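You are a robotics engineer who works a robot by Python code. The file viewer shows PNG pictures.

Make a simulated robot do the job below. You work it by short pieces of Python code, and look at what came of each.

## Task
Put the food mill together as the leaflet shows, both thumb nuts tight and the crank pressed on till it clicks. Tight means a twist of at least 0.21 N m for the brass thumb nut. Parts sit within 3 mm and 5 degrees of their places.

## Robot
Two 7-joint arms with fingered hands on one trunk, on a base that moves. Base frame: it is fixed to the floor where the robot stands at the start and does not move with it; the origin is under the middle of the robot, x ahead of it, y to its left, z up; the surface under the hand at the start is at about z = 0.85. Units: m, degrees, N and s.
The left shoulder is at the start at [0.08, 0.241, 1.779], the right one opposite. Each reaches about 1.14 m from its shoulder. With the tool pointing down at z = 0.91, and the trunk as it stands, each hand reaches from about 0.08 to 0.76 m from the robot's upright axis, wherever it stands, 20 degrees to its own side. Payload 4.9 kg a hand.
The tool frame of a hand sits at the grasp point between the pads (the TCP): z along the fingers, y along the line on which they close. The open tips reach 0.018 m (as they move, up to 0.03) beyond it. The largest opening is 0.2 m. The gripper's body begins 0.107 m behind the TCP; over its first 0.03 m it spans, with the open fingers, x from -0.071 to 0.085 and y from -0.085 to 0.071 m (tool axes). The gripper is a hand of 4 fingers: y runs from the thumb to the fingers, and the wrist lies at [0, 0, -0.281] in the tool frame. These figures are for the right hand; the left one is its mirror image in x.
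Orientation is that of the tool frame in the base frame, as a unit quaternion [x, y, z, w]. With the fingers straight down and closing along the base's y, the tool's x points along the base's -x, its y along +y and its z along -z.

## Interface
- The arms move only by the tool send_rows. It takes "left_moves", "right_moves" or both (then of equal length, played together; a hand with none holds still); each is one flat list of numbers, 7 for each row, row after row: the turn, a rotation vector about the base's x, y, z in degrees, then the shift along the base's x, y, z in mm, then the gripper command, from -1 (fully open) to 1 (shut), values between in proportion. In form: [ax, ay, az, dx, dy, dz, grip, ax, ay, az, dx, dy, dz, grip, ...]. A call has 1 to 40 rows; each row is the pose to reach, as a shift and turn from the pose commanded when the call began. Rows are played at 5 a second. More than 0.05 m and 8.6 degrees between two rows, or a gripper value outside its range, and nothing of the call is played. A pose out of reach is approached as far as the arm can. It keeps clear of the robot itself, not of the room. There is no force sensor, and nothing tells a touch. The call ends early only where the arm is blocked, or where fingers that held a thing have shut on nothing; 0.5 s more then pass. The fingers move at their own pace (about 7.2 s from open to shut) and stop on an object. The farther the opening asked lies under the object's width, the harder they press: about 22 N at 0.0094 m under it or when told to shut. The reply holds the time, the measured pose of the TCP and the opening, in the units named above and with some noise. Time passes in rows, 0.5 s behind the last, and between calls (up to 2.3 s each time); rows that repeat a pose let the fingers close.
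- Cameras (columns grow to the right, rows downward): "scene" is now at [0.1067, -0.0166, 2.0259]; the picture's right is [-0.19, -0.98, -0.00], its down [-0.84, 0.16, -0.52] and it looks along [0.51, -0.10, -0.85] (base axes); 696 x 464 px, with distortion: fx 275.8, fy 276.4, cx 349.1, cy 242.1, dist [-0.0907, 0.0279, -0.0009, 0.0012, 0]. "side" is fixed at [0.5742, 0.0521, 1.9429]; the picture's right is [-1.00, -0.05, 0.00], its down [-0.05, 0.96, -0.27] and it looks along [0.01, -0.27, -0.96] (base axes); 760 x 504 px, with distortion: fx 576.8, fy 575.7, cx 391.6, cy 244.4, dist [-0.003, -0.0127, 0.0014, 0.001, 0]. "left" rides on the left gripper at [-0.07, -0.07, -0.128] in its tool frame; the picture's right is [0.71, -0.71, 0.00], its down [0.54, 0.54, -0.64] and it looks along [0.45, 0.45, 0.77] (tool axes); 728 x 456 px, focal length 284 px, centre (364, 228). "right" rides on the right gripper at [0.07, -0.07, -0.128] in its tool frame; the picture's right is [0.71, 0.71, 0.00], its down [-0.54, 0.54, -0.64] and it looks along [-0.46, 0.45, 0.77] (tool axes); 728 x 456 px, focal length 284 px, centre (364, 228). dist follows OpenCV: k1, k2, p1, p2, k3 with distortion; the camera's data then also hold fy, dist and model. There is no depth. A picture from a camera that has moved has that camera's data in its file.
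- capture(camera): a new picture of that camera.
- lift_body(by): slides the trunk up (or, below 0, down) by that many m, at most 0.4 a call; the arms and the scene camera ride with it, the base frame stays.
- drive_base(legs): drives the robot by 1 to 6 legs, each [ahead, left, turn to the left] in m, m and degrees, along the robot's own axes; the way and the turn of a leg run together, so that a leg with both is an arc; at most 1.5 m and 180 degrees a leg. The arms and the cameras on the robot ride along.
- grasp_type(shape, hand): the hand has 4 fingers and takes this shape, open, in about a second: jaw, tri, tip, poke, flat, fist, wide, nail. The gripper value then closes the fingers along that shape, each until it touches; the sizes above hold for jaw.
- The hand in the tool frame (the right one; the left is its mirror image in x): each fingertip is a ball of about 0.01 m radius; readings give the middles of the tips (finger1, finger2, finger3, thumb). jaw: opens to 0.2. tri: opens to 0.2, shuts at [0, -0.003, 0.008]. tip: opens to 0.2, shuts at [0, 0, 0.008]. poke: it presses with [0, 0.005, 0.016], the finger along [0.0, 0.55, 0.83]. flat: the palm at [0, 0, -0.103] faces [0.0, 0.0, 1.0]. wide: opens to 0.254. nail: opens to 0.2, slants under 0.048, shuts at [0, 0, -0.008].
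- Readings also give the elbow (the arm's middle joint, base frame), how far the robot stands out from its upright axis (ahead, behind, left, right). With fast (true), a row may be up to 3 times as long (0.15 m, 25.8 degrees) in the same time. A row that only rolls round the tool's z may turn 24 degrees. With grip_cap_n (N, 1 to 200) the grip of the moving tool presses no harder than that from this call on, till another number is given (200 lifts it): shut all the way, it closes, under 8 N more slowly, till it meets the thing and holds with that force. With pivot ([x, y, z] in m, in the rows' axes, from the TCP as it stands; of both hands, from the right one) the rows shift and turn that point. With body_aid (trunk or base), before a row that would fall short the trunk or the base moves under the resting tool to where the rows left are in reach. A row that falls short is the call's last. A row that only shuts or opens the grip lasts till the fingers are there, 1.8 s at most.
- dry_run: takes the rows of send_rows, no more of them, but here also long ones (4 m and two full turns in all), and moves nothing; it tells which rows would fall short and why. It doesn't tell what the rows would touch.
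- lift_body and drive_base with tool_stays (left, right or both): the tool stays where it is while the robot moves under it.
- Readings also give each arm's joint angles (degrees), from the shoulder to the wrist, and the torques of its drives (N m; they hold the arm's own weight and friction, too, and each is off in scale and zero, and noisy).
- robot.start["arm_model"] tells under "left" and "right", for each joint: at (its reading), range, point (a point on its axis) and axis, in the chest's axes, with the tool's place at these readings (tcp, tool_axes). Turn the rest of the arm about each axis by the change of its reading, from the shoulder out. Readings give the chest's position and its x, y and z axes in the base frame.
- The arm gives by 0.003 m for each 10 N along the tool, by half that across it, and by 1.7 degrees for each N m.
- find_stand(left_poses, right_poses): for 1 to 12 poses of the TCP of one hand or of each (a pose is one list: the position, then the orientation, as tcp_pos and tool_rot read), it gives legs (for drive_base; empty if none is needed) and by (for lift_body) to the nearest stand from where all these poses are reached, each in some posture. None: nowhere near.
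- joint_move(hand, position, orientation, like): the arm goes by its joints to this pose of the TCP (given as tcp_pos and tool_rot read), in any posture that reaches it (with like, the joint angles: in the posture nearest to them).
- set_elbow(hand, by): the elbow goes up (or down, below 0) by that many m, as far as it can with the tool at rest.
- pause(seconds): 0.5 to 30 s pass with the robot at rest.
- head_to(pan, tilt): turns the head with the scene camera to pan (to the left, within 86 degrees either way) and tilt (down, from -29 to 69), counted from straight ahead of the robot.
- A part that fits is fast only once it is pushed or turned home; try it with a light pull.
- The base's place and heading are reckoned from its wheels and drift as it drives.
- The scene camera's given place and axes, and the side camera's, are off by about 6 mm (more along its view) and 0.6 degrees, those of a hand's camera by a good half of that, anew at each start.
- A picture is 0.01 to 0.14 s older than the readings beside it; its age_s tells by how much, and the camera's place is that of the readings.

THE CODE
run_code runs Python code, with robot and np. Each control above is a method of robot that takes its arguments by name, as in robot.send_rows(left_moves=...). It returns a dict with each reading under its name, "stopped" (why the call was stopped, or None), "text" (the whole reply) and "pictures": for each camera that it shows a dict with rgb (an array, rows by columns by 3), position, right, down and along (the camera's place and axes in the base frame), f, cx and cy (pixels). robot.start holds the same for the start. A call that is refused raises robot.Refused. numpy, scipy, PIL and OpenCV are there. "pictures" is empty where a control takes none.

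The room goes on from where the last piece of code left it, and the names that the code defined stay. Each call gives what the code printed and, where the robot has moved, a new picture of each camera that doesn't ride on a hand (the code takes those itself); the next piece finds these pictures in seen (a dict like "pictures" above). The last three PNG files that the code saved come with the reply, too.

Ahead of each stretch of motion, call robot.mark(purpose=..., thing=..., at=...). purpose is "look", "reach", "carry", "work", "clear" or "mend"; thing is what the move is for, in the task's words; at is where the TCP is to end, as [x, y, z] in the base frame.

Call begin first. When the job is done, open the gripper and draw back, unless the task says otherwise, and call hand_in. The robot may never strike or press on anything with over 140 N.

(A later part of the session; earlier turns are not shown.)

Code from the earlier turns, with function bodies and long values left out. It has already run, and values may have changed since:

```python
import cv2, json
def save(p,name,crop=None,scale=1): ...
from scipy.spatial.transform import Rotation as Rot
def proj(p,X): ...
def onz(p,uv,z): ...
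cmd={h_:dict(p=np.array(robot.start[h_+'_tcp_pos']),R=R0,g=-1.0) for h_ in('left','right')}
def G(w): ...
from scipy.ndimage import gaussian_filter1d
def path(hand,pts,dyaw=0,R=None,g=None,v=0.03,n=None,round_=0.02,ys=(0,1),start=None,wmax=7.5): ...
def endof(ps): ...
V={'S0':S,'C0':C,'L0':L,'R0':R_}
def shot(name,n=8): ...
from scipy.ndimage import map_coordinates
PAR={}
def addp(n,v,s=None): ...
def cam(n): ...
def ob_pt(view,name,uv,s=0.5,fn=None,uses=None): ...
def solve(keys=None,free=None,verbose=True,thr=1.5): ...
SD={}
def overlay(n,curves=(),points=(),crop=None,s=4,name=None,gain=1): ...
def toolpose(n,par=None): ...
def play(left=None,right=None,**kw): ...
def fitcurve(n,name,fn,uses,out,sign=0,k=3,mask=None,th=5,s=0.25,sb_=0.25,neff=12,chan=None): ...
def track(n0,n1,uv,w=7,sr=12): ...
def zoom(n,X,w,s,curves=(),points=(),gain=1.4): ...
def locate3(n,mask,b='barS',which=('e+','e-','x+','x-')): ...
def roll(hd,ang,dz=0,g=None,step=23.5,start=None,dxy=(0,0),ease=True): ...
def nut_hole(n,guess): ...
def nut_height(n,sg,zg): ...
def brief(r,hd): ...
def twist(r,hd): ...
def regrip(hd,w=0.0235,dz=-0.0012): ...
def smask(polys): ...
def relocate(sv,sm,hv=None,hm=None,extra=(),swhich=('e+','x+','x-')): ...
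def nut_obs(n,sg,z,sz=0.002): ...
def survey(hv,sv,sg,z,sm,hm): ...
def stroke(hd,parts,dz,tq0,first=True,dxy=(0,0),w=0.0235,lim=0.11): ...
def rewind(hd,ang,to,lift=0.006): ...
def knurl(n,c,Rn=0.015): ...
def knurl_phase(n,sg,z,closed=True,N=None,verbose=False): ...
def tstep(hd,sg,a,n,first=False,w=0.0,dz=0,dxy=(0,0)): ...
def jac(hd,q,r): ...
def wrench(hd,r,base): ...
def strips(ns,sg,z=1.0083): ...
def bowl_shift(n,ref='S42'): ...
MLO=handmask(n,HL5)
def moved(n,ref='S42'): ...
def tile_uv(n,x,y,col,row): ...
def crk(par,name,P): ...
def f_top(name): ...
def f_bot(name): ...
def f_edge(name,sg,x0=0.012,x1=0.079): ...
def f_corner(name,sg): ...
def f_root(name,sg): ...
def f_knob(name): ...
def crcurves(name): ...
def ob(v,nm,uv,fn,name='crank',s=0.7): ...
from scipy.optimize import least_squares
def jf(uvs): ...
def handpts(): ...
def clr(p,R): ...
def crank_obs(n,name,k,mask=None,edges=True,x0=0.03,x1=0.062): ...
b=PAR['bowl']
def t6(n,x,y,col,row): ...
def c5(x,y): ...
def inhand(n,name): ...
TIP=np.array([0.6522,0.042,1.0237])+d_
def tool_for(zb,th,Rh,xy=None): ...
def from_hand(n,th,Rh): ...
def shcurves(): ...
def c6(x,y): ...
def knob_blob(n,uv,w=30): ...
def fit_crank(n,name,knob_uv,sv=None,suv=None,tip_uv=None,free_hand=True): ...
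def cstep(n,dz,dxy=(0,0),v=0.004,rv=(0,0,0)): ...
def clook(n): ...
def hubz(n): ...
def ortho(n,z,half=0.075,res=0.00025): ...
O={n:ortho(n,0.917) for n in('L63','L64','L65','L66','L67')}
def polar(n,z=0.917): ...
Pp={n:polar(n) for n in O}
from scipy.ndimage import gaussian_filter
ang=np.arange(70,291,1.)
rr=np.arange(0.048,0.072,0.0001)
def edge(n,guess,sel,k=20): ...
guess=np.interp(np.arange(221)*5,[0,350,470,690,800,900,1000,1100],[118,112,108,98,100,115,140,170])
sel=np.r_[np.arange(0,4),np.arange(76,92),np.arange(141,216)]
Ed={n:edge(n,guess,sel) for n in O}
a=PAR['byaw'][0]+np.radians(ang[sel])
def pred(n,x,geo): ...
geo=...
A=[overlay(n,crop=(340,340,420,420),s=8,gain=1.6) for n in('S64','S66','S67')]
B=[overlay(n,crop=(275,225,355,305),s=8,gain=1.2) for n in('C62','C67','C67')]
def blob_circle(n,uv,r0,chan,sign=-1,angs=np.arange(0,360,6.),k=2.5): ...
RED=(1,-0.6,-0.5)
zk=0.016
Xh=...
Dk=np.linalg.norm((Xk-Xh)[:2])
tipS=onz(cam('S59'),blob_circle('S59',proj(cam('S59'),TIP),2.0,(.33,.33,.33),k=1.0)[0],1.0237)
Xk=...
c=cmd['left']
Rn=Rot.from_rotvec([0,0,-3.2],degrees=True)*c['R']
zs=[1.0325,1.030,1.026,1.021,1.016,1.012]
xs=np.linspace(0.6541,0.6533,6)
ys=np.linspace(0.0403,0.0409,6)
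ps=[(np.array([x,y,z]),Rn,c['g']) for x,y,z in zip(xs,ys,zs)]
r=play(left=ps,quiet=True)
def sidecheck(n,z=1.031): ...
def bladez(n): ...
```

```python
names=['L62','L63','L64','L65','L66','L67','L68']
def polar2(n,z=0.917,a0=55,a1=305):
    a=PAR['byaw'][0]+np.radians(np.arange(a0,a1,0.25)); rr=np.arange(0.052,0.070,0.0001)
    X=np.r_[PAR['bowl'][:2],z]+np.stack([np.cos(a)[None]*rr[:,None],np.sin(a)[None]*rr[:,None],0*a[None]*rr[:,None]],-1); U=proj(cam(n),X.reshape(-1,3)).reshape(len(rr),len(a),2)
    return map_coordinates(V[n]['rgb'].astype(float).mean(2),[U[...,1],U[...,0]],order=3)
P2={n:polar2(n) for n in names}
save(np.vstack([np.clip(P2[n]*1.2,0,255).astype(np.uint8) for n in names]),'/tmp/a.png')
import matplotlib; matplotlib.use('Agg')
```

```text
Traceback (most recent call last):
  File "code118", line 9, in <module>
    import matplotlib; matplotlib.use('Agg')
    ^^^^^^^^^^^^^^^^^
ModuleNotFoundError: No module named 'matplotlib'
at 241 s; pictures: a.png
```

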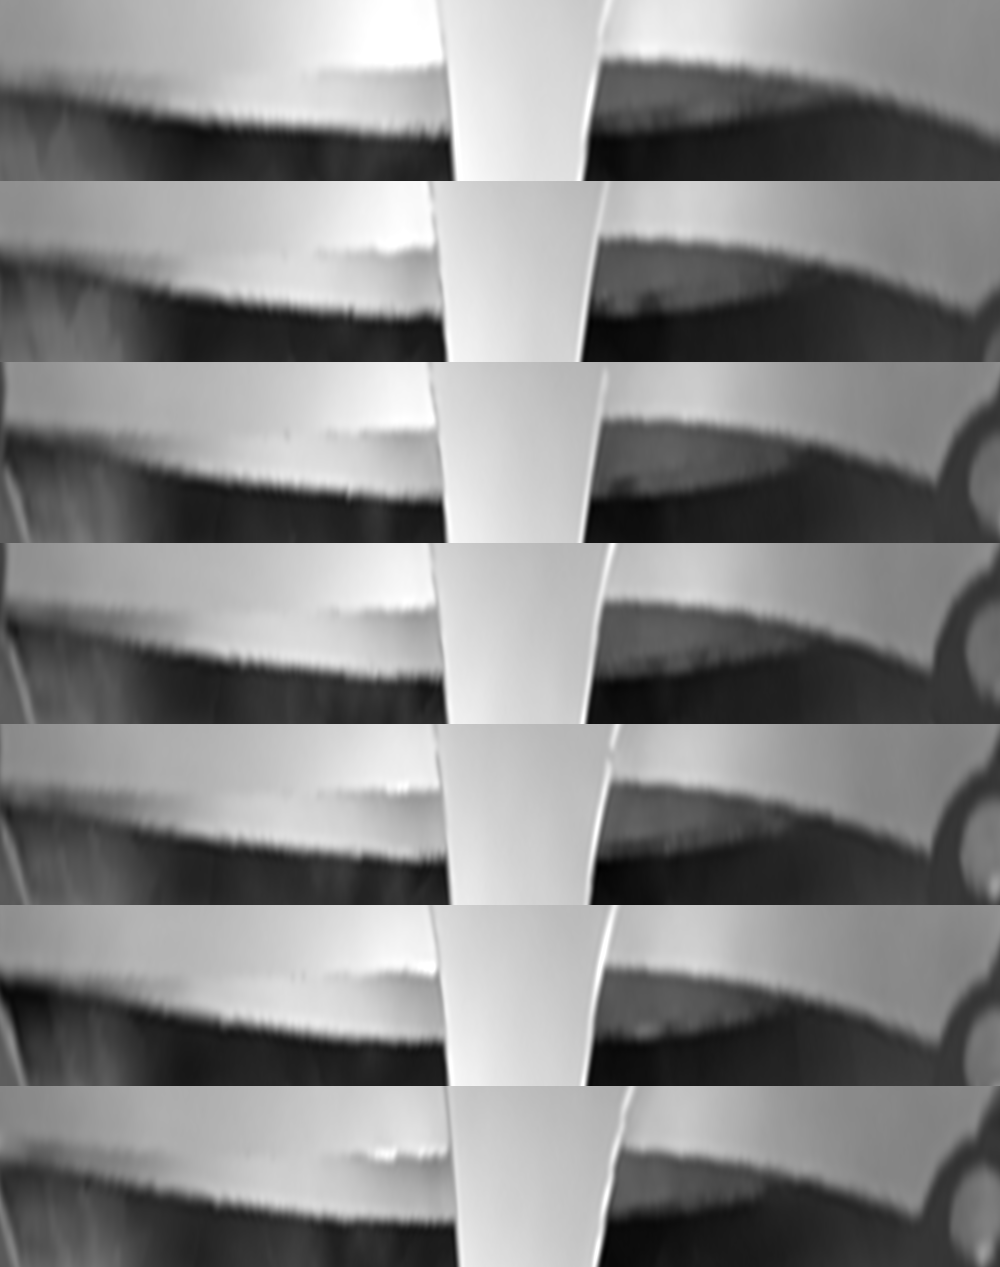

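```python
A_=np.arange(55,305,0.25)
img=np.full((600,1500,3),255,np.uint8); cols=[(0,0,0),(120,120,120),(0,0,255),(0,160,160),(0,170,0),(255,0,0),(200,0,200)]
def prof(n,a0,a1,slope):
    js=np.where((A_>=a0)&(A_<=a1))[0]; jm=js.mean(); i=np.arange(180.)
    return np.mean([np.interp(i+(j-jm)*slope,i,P2[n][:,j]) for j in js],0)
for q,n in enumerate(names):
    out=[]
    for w,(a0,a1,sl,lo,hi) in enumerate(((78,92,0.02,55,80),(258,272,0.29,80,120),(150,160,-0.03,55,80),(212,228,0.06,50,80))):
        p=prof(n,a0,a1,sl); p=p/p[lo-25:lo-10].mean(); d=-gaussian_filter1d(p,2,order=1)
        pk=[i for i in range(lo,hi) if d[i]>=d[i-1] and d[i]>d[i+1]]; i=max(pk,key=lambda i:d[i]) if pk else np.nan
        out.append(i)
        if w<3: cv2.polylines(img,[np.c_[w*500+(np.arange(180)-40)*5,560-p*480][40:138].astype(np.int32)],False,cols[q],1+(n=='L67'),cv2.LINE_AA)
    cv2.putText(img,n,(10,420+22*q),0,0.6,cols[q],2); print(n,out,'width',out[0]+out[1])
save(img,'/tmp/a.png')
shot('C68',16)
B=[overlay(n,crop=(282,250,342,295),s=10,gain=1.2) for n in('C62','C67','C68')]
save(np.hstack(B),'/tmp/b.png')
print({k:PAR[k] for k in PAR if k in('dgeo','pin','discB','disc','hel','bladeR9')}); print([k for k in PAR if not k.startswith('v')])
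```

```text
Traceback (most recent call last):
  File "code119", line 10, in <module>
    p=prof(n,a0,a1,sl); p=p/p[lo-25:lo-10].mean(); d=-gaussian_filter1d(p,2,order=1)
  File "code119", line 6, in prof
    return np.mean([np.interp(i+(j-jm)*slope,i,P2[n][:,j]) for j in js],0)
                    ~~~~~~~~~^^^^^^^^^^^^^^^^^^^^^^^^^^^^^
ValueError: fp and xp are not of the same length.
at 241 s; pictures: none, as the robot has not moved
```

```python
def prof(n,a0,a1,slope):
    js=np.where((A_>=a0)&(A_<=a1))[0]; jm=js.mean(); i=np.arange(180.)
    return np.mean([np.interp(i+(j-jm)*slope,i,P2[n][:180,j]) for j in js],0)
def widths(names):
  img=np.full((600,1500,3),255,np.uint8)
  for q,n in enumerate(names):
    if n not in P2: P2[n]=polar2(n)
    out=[]
    for w,(a0,a1,sl,lo,hi) in enumerate(((78,92,0.02,55,80),(258,272,0.29,80,125),(150,160,-0.03,55,80),(212,228,0.06,50,80))):
        p=prof(n,a0,a1,sl); p=p/p[lo-25:lo-10].mean(); d=-gaussian_filter1d(p,2,order=1)
        pk=[i for i in range(lo,hi) if d[i]>=d[i-1] and d[i]>d[i+1]]; i=max(pk,key=lambda i:d[i]) if pk else np.nan
        out.append(i)
        if w<3: cv2.polylines(img,[np.c_[w*500+(np.arange(180)-40)*5,560-p*480][40:138].astype(np.int32)],False,cols[q],1+(n=='L67'),cv2.LINE_AA)
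    cv2.putText(img,n,(10,420+22*q),0,0.6,cols[q],2); print(n,out,'width',out[0]+out[1])
  save(img,'/tmp/a.png')
widths(names)
shot('C68',16)
B=[overlay(n,crop=(282,250,342,295),s=10,gain=1.2) for n in('C62','C67','C68')]
save(np.hstack(B),'/tmp/b.png')
print({k:PAR[k] for k in PAR if k in('dgeo','pin','discB','disc','hel','bladeR9')}); print([k for k in PAR if not k.startswith('v')])
```

```text
L62 [74, 86, 68, 61] width 160
L63 [73, 86, 69, 58] width 159
L64 [71, 88, 68, 58] width 159
L65 [66, 94, 66, 60] width 160
L66 [67, 96, 67, 60] width 163
L67 [72, 102, 66, 66] width 174
L68 [63, 103, 71, 66] width 166
{'disc': array([0.3749, 0.051 , 0.8507]), 'dgeo': array([ 0.017 ,  0.008 , -0.0312,  0.0639]), 'discB': array([ 0.6535,  0.0452,  0.9062,  0.0019,  0.0057, -0.3688]), 'hel': array([0.0593, 5.6007, 0.002 , 0.016 , 0.0038, 0.0077, 0.1168, 0.101 ]), 'bladeR9': array([ 0.6541,  0.0447,  0.9059, -0.002 , -0.0025, -1.9522])}
['mL', 'mR', 'mS', 'mC', 'nutN', 'nutF', 'brC', 'brF', 'brN', 'brFc1', 'brFc2', 'brNc2', 'hub', 'lugR1', 'lugR2', 'lugL1', 'lugL2', 'lfTL', 'lfBL', 'blk1', 'blk2', 'blk3', 'bladeHi', 'bladeLo', 'disc', 'dgeo', 'bowl', 'bgeo', 'tipg', 'trL0', 'trL1', 'trL2', 'trR0', 'trR1', 'discL3', 'discL4', 'discB', 'shTip', 'shSh', 'hubTop', 'blade', 'hel', 'trR3', 'trR2', 'bladeR5', 'bladeR6', 'bladeR7', 'bladeR8', 'bar', 'barg', 'plate', 'bar11', 'byaw', 'lugg', 'bar13', 'bladeR9', 'bar14', 'barS', 'nutRz', 'crank', 'cg', 'cr60', 'cr62', 'cr63', 'tmp', 'cr64', 'cr65', 'cr66', 'cr67', 'cr68']
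at 241 s; pictures: a.png, b.png
```

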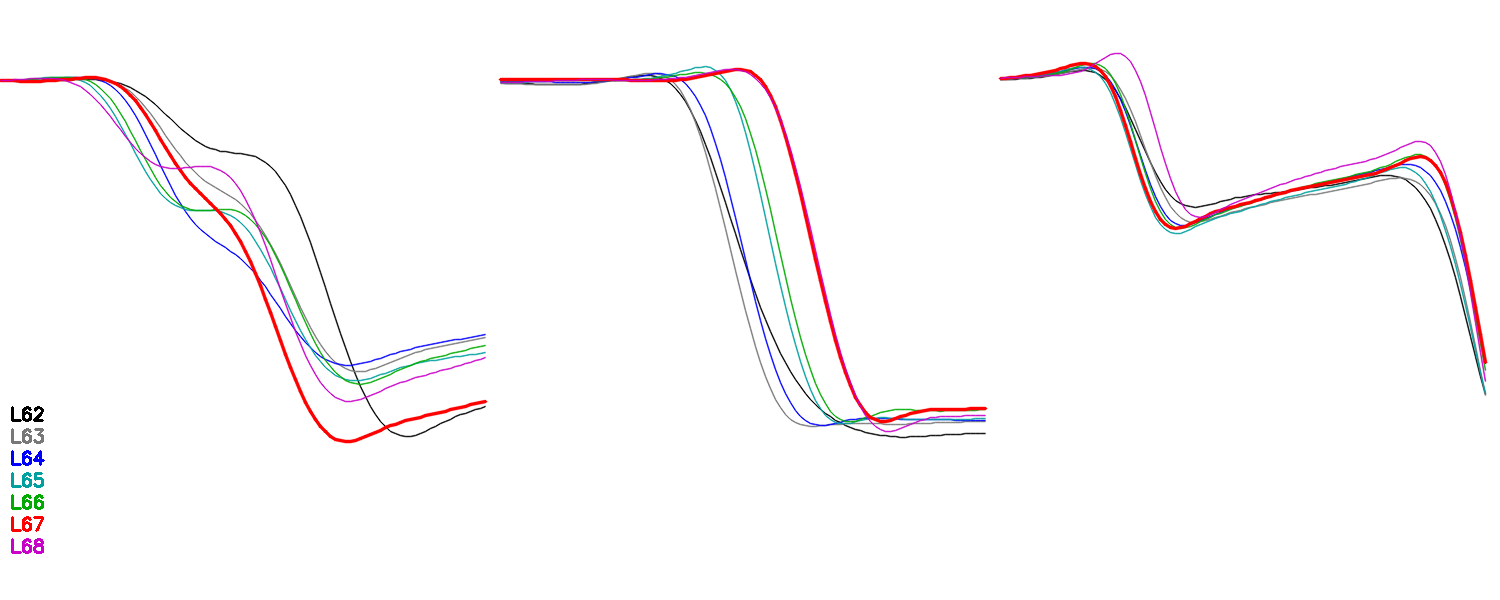

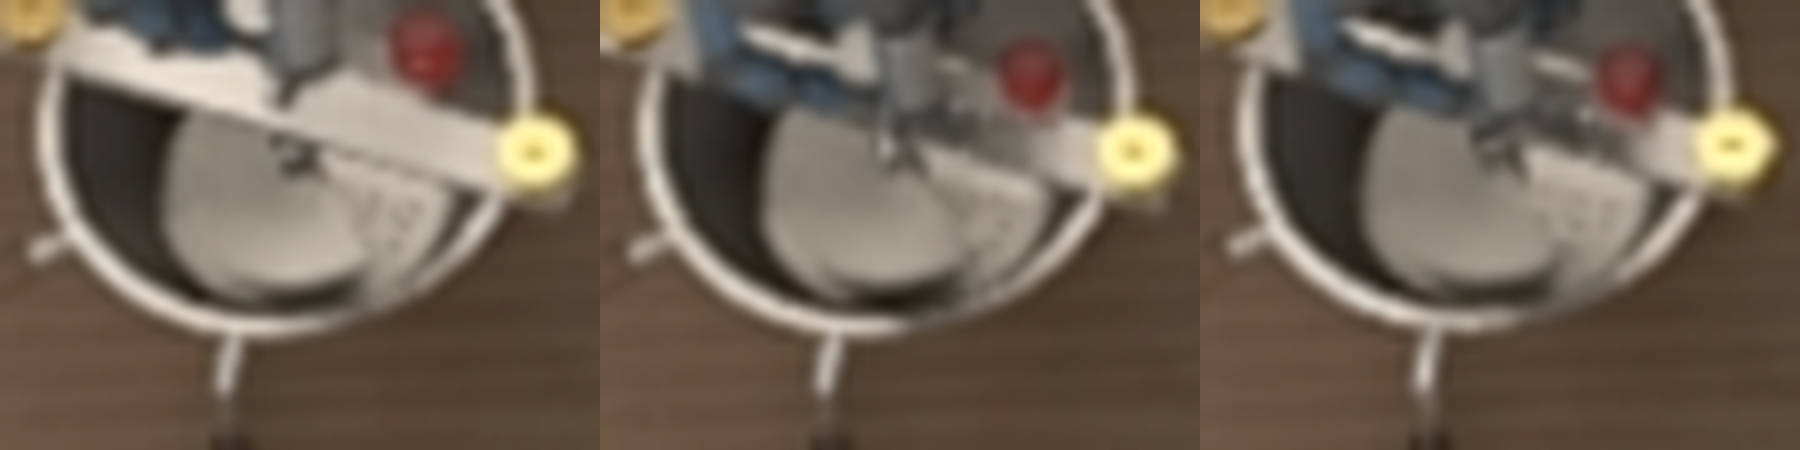

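```python
def warpto(n,ref,box,mask):
    a=V[ref]['rgb'].astype(np.float32).mean(2); b_=V[n]['rgb'].astype(np.float32).mean(2); yy,xx=np.nonzero(mask)
    def f(x): return (map_coordinates(b_,[yy+x[1],xx+x[0]],order=3)*x[2]+x[3]-a[yy,xx])
    s=least_squares(f,[0,-0.2,1,0],diff_step=None,x_scale=[1,1,1,10],loss='soft_l1',f_scale=5,jac='3-point'); return s.x[:2].round(2),np.std(s.fun).round(1)
def warpto(n,ref,mask):
    a=V[ref]['rgb'].astype(float).mean(2); b_=V[n]['rgb'].astype(float).mean(2); yy,xx=np.nonzero(mask); x0,y0=xx.min()-8,yy.min()-8; sub=b_[y0:yy.max()+9,x0:xx.max()+9]
    def f(x): return (map_coordinates(sub,[yy-y0+x[1],xx-x0+x[0]],order=3)*x[2]+x[3]-a[yy,xx])
    s=least_squares(f,[0.01,-0.2,1,0.1],x_scale=[1,1,1,10],loss='soft_l1',f_scale=5); return s.x[:2],np.std(s.fun).round(1)
def pm(polys,crop,s,shape):
    m=np.zeros(shape,np.uint8)
    for q in polys: cv2.fillPoly(m,[((np.array(q)+.5)/s-.5+crop).round().astype(np.int32)],1)
    return m>0
sh=V['C62']['rgb'].shape[:2]
mr=pm([[(20,100),(90,100),(130,250),(230,315),(310,318),(310,360),(200,350),(30,280)],[(480,100),(590,100),(590,220),(480,220)]],(282,250),10,sh)
mb=pm([[(135,130),(200,130),(230,240),(340,245),(345,292),(230,296),(150,240)]],(282,250),10,sh)
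ml=pm([[(290,195),(335,185),(375,260),(335,268)]],(282,250),10,sh)
for n in('C67','C68'):
    a,_=warpto(n,'C62',mr); b1,s1=warpto(n,'C62',mb); print(n,'rim',a.round(2),'blade-rim',(b1-a).round(2),s1)
X=np.array([0.61,0.08,0.925]); print('3 mm lift gives',(proj(cam('C62'),X+[0,0,0.003])-proj(cam('C62'),X)).round(2),' 1 mm toward 150 deg gives',(proj(cam('C62'),X+[-.00087,.0005,0])-proj(cam('C62'),X)).round(2))
A=[overlay(n,crop=(355,365,400,420),s=10,gain=1.6) for n in('S59','S66','S67','S68')]
save(np.hstack(A),'/tmp/a.png')
A=[overlay(n,crop=(400,60,490,190),s=5,gain=1.6) for n in('L64','L66','L67','L68')]
save(np.hstack(A),'/tmp/b.png')
```

```text
C67 rim [ 0.03 -0.02] blade-rim [-0.3  -0.31] 8.0
C68 rim [-0.11 -0.59] blade-rim [-0.03 -0.06] 7.5
3 mm lift gives [-0.1  -0.28]  1 mm toward 150 deg gives [-0.09  0.2 ]
at 241 s; pictures: a.png, b.png
```

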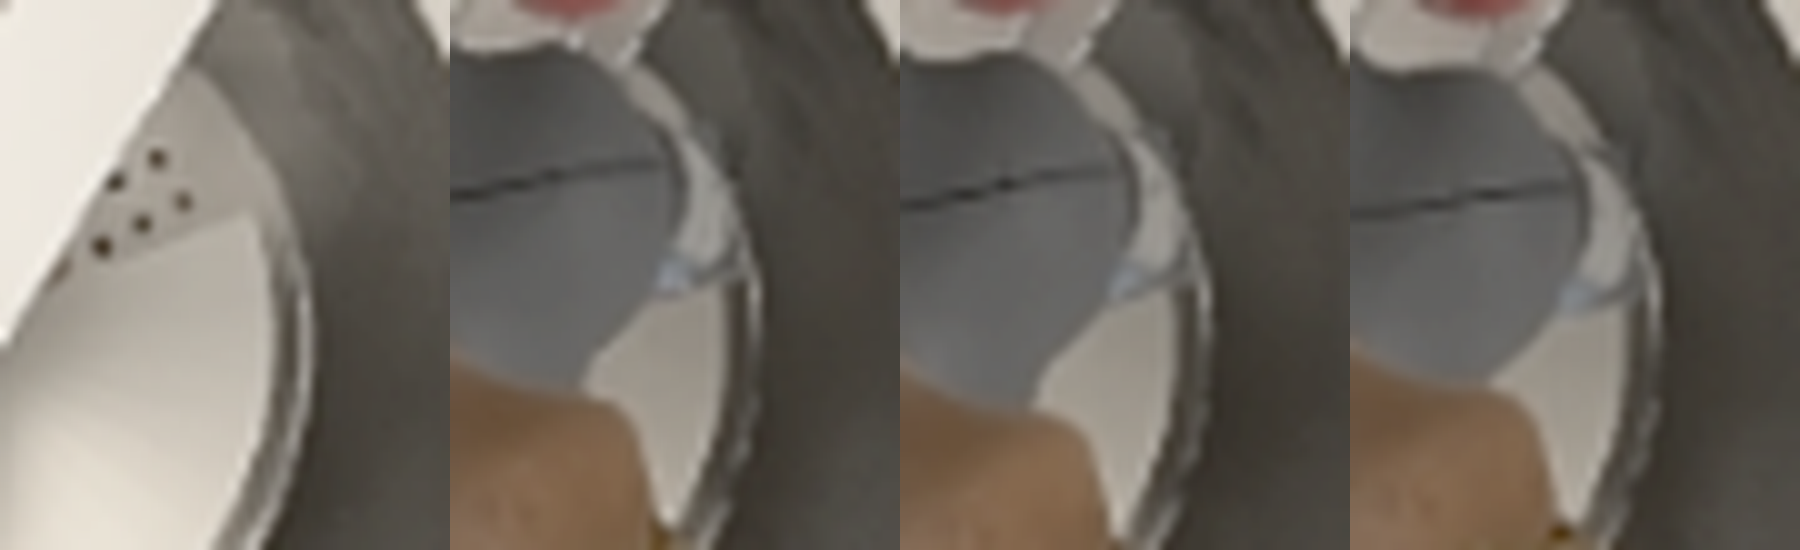

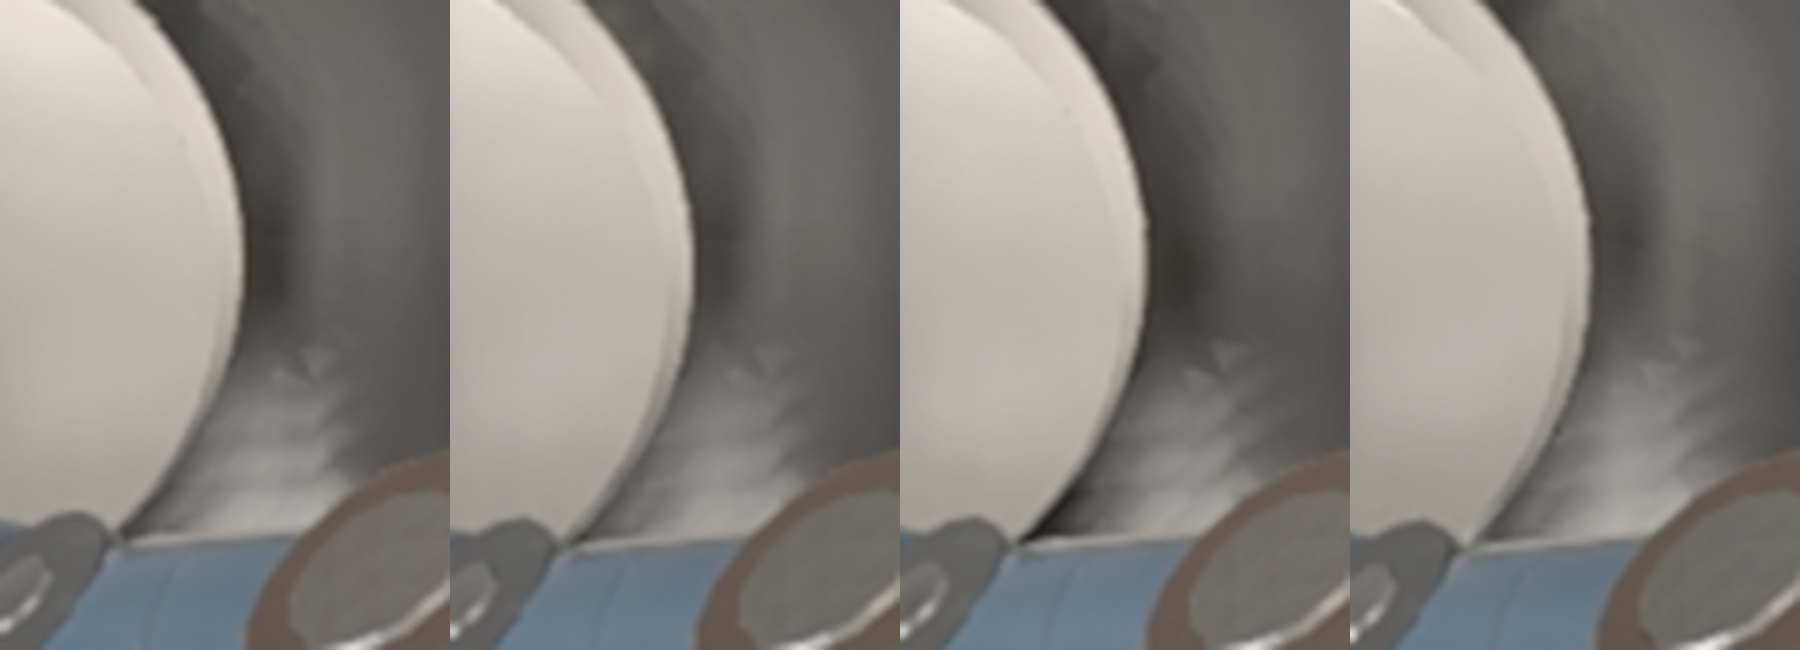

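```python
goal=np.array([0.51,0.09,1.17])
robot.mark(purpose='clear',thing='crank',at=[float(x) for x in goal])
c=cmd['left']; p0=np.array([0.6541,0.0405,1.0285])
ps=path('left',[p0],v=0.007)
ps+=[(p0.copy(),c['R'],G(0.046))]
ps+=path('left',[p0+[0.002,0.001,0.06],goal],start=endof(ps),v=0.03,round_=0.018)
play(left=ps,dry=True)
r=play(left=ps,quiet=True); brief(r,'left')
shot('L69'); shot('S69',12); shot('C69',12)
save(V['L69'],'/tmp/a.png',scale=2)
A=[zoom(n,[b[0],b[1],1.0],85,5,gain=1) for n in('S59','S69')]; save(np.hstack(A),'/tmp/b.png')
```

```text
14 rows: every row is in reach
left fingertips at the last pose, as now bent (base frame): [[0.501, 0.111, 1.163], [0.489, 0.086, 1.163], [0.516, 0.075, 1.163], [0.527, 0.095, 1.162]]
245.1 None z [0.51, 0.0911, 1.1721] cmd [0.51 0.09 1.17] w 0.046 q7 -127.2 tq [0.08, 12.09, 7.49, 10.56, 0.35, -0.16, -0.39] 
    tips [[-0.0323, -0.0002, 0.0087], [-0.0004, 0.0332, 0.0095], [0.0327, 0.0001, 0.0081], [-0.0005, -0.0333, 0.0086]] twist 0.1
at 245 s; pictures: scene, side, a.png, b.png
```

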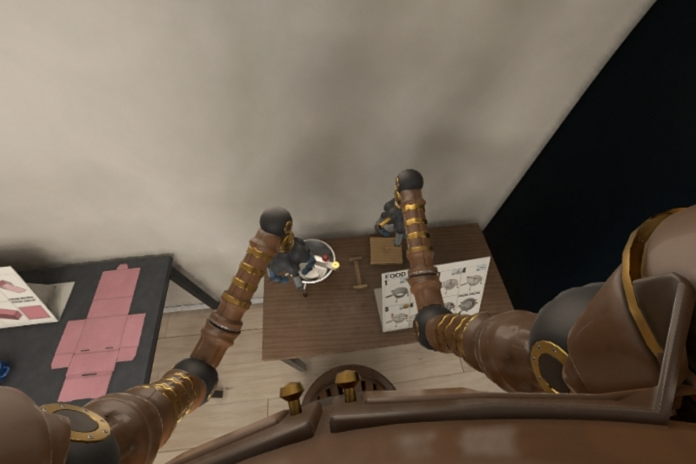

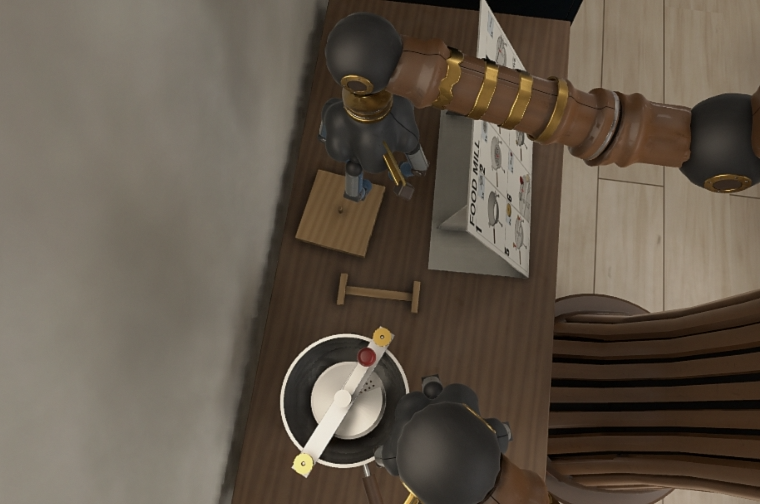

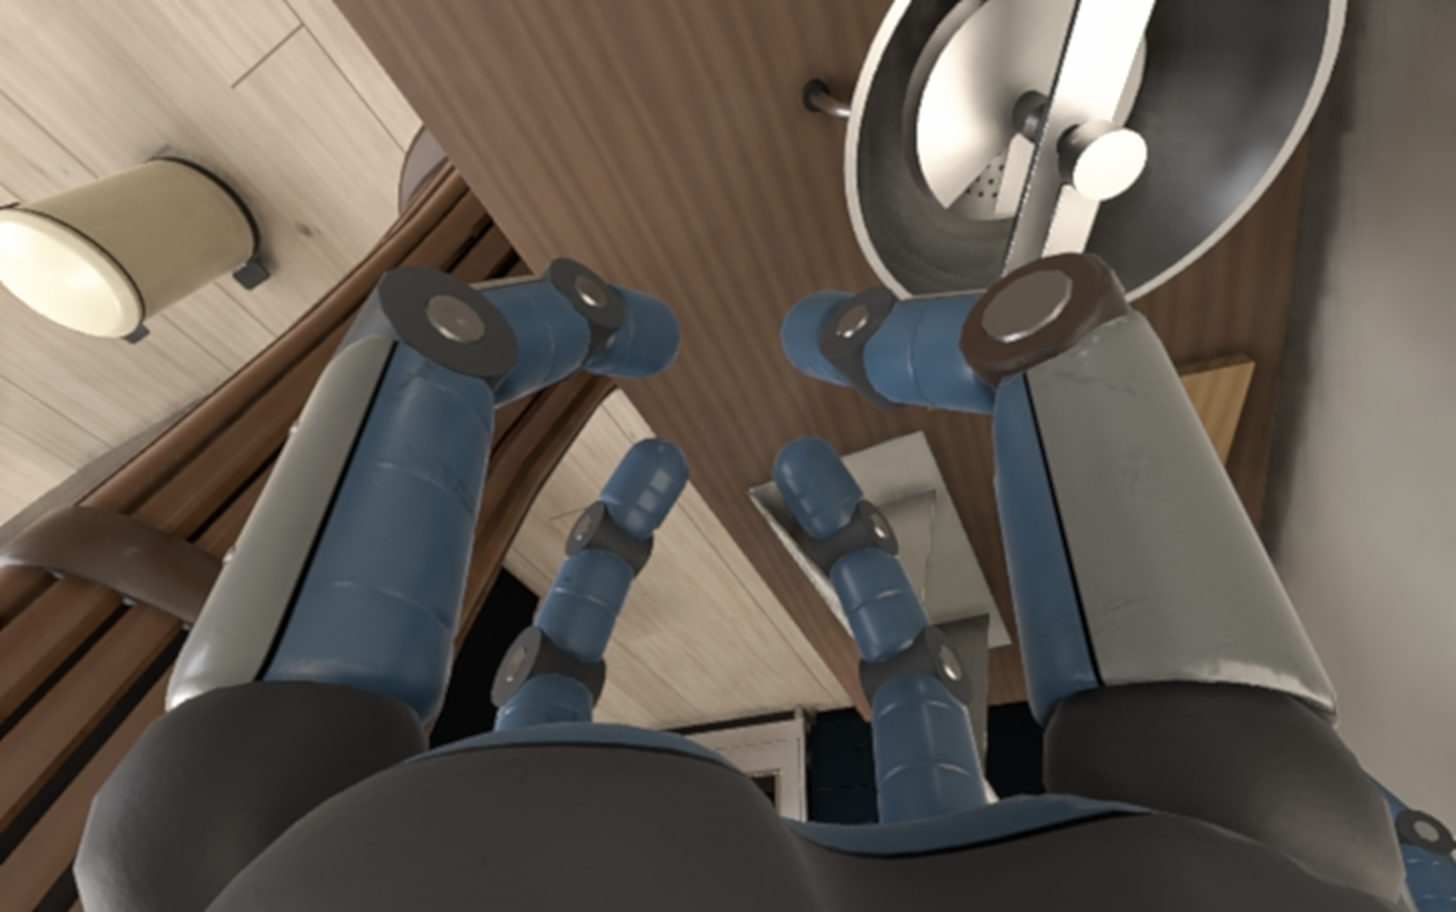

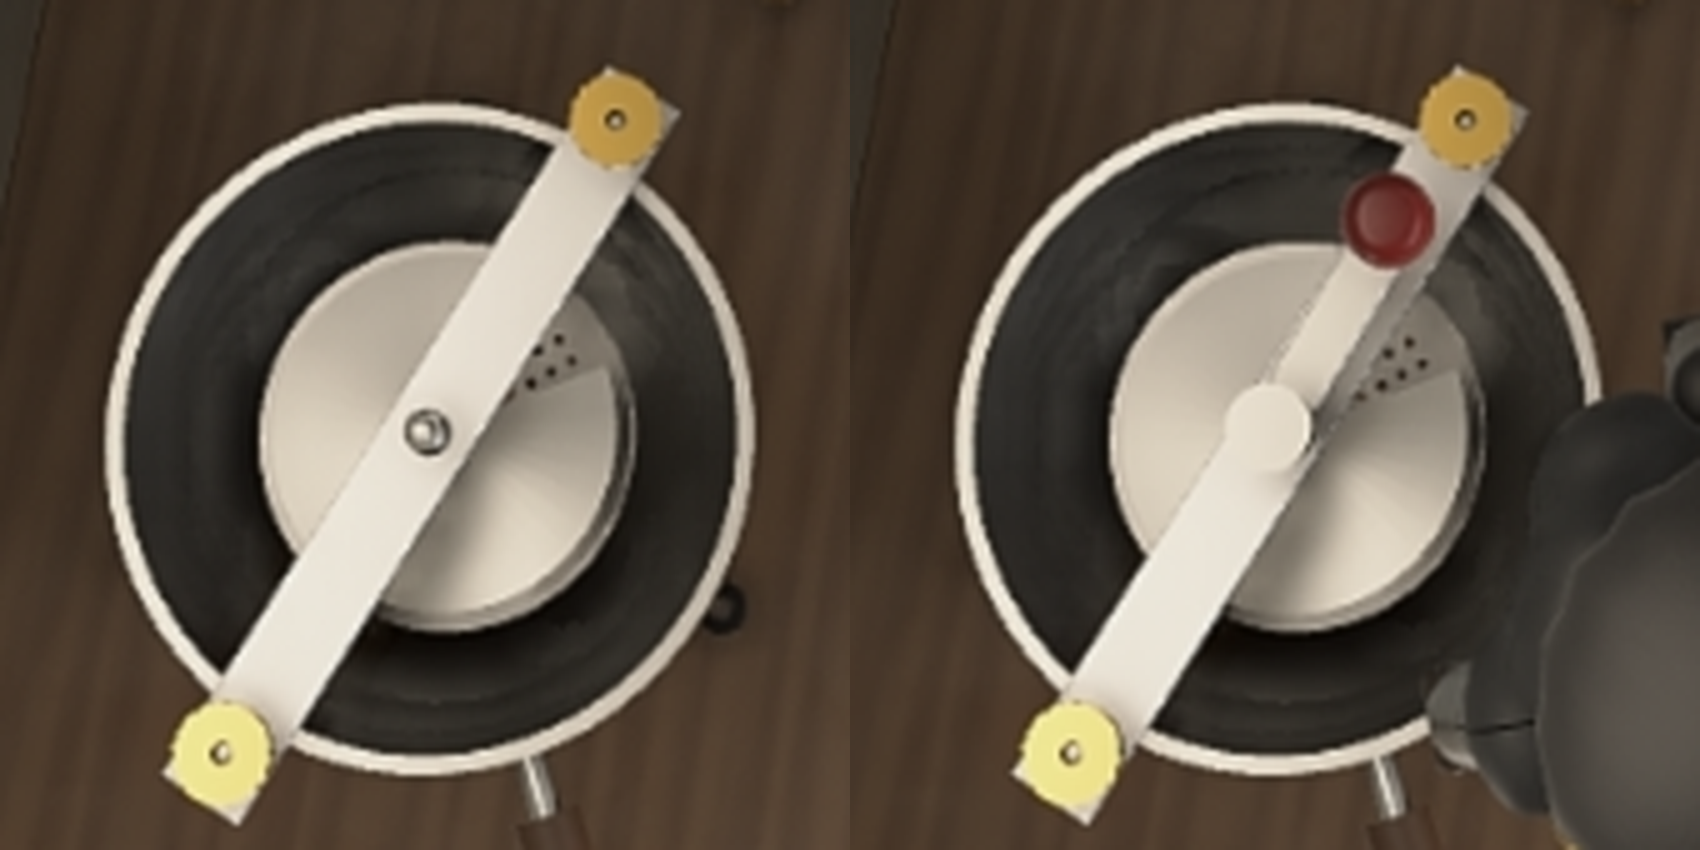

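```python
locate3('L69',MLO,which=())
addp('cr69',np.r_[TIP[:2],1.0302,0,0,PAR['byaw'][0]],np.array([.003,.003,.005,.05,.05,.1]))
uk,rk,sk=blob_circle('S69',(367,357),9,RED,k=2.5)
for k in(3,2,1.5):
    keys=crank_obs('L69','cr69',k,MLO,edges=False)
    e=PAR['cr69']; ay=np.array([-np.sin(e[5]),np.cos(e[5]),0])
    for sg in(1,-1):
        if fitcurve('L69','cedge%d'%sg,f_edge('cr69',sg,0.025,0.04),['cr69','cg'],lambda X:ay*sg,-1,k,MLO,th=6)>4: keys.append(('L69','cedge%d'%sg))
    if fitcurve('S69','ctop',f_top('cr69'),['cr69','cg'],lambda X:(X-X.mean(0))/0.013,-1,1.5,None,th=5)>4: keys.append(('S69','ctop'))
    ob_pt('S69','cknob',uk,0.2,lambda par:crk(par,'cr69',[Dk,0,zk])[0],['cr69']); keys.append(('S69','cknob'))
    solve(keys,['cr69'],k==1.5)
e=PAR['cr69']; print('hub top',e[:3],'bottom-TIP',((crk(PAR,'cr69',[0,0,-0.02])[0]-TIP)*1000).round(2),'tilt',np.degrees(e[3:5]).round(2),'yaw-bowl',np.degrees(e[5]-PAR['byaw'][0]).round(2),SD['cr69'])
for u in((382,337),(303,464)): track('S59','S69',np.array(u,float),11,4)
print()
for nm,u in(('leaflet',(525,274)),('leaflet plate',(431,268)),('blade stand',(298,237)),('blade stand',(365,253))): print(nm,end=' '); track('S0','S69',np.array(u,float),6,6); print()
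save(zoom('L69',e[:3],70,6,crcurves('cr69'),gain=1),'/tmp/a.png')
save(np.hstack([V['S0']['rgb'],V['S69']['rgb']]),'/tmp/b.png',scale=1.25)
```

```text
rms 0.29 it 1
L69 fit-cmd [1.7 1.7 1.5] read-cmd [0.  1.1 2.1] cam-cmd [0.9 0.8 1.3]
rms 0.29 it 0
L69 tcp [0.5117 0.0917 1.1715] fit-cmd [1.7 1.7 1.5] [103.32   4.16   0.79]
rms 0.43 it 3
  high ('S69', 'cknob') [ 1.6 -1.5]
hub top [0.6524 0.0418 1.0305] bottom-TIP [ -0.15  -0.93 -13.18] tilt [-2.14  0.37] yaw-bowl 0.61 [0.0001 0.0001 0.0003 0.0107 0.016  0.0052]
track [-0.05 -0.06] 0.99; track [-0.04 -0.03] 1.0; 
leaflet track [ 0.03 -0.1 ] 1.0; 
leaflet plate track [0.01 0.06] 1.0; 
blade stand track [-0.51  0.1 ] 0.97; 
blade stand track [-0.45  0.19] 0.96;
at 245 s; pictures: a.png, b.png
```

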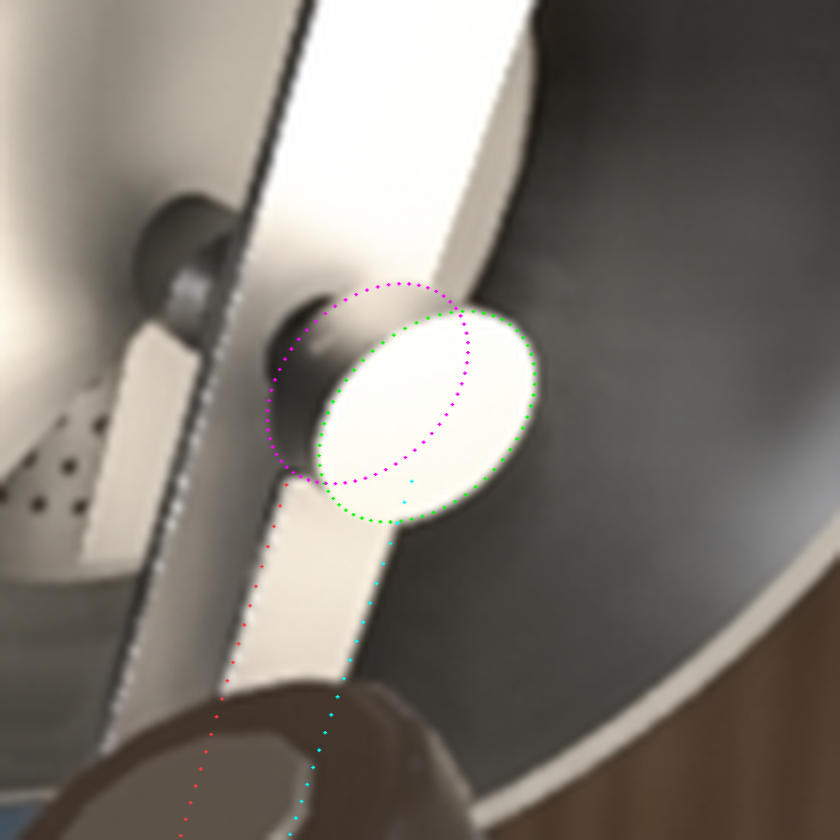

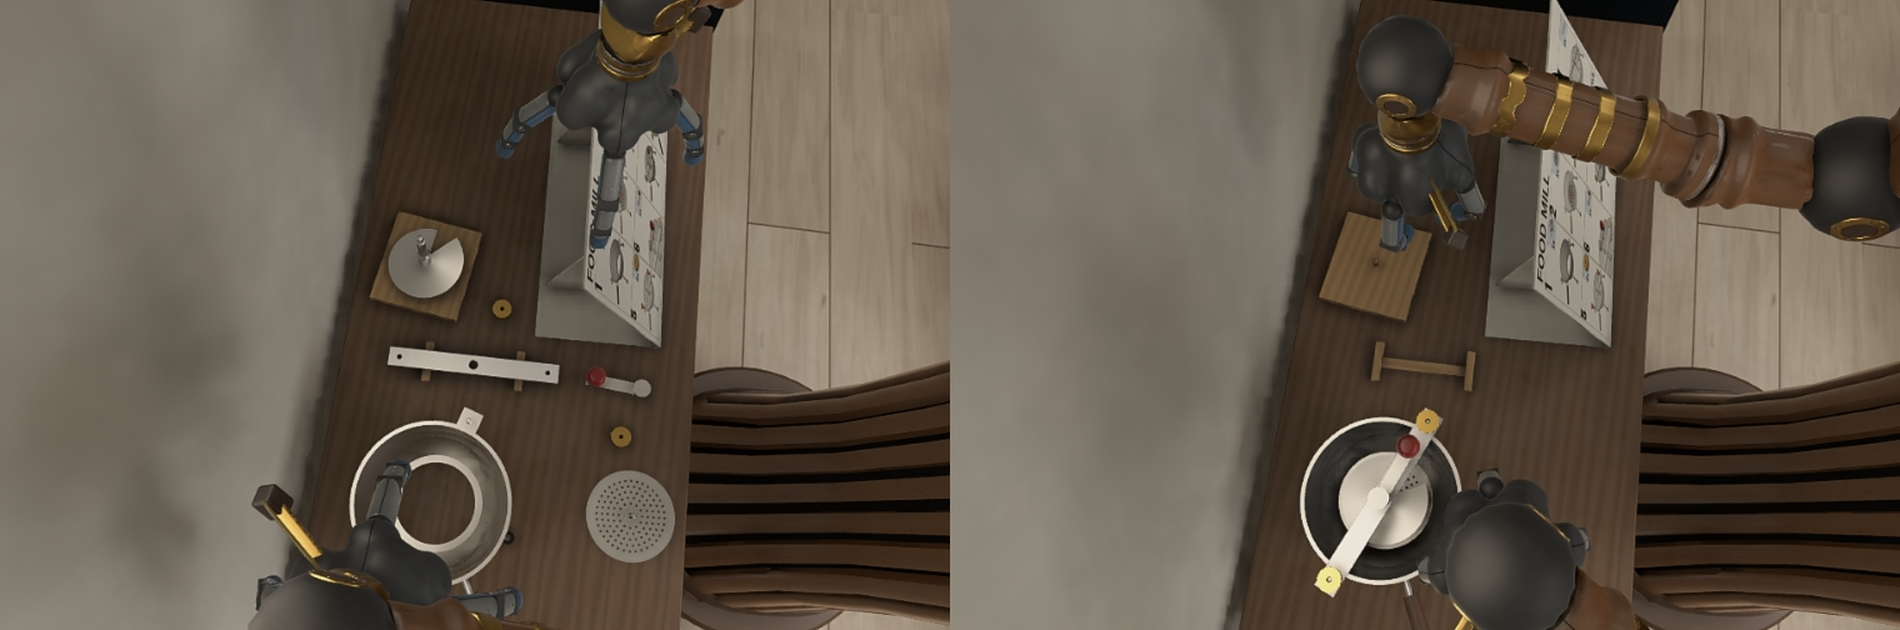

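Request:
hand_in()

```text
Handed in.
```

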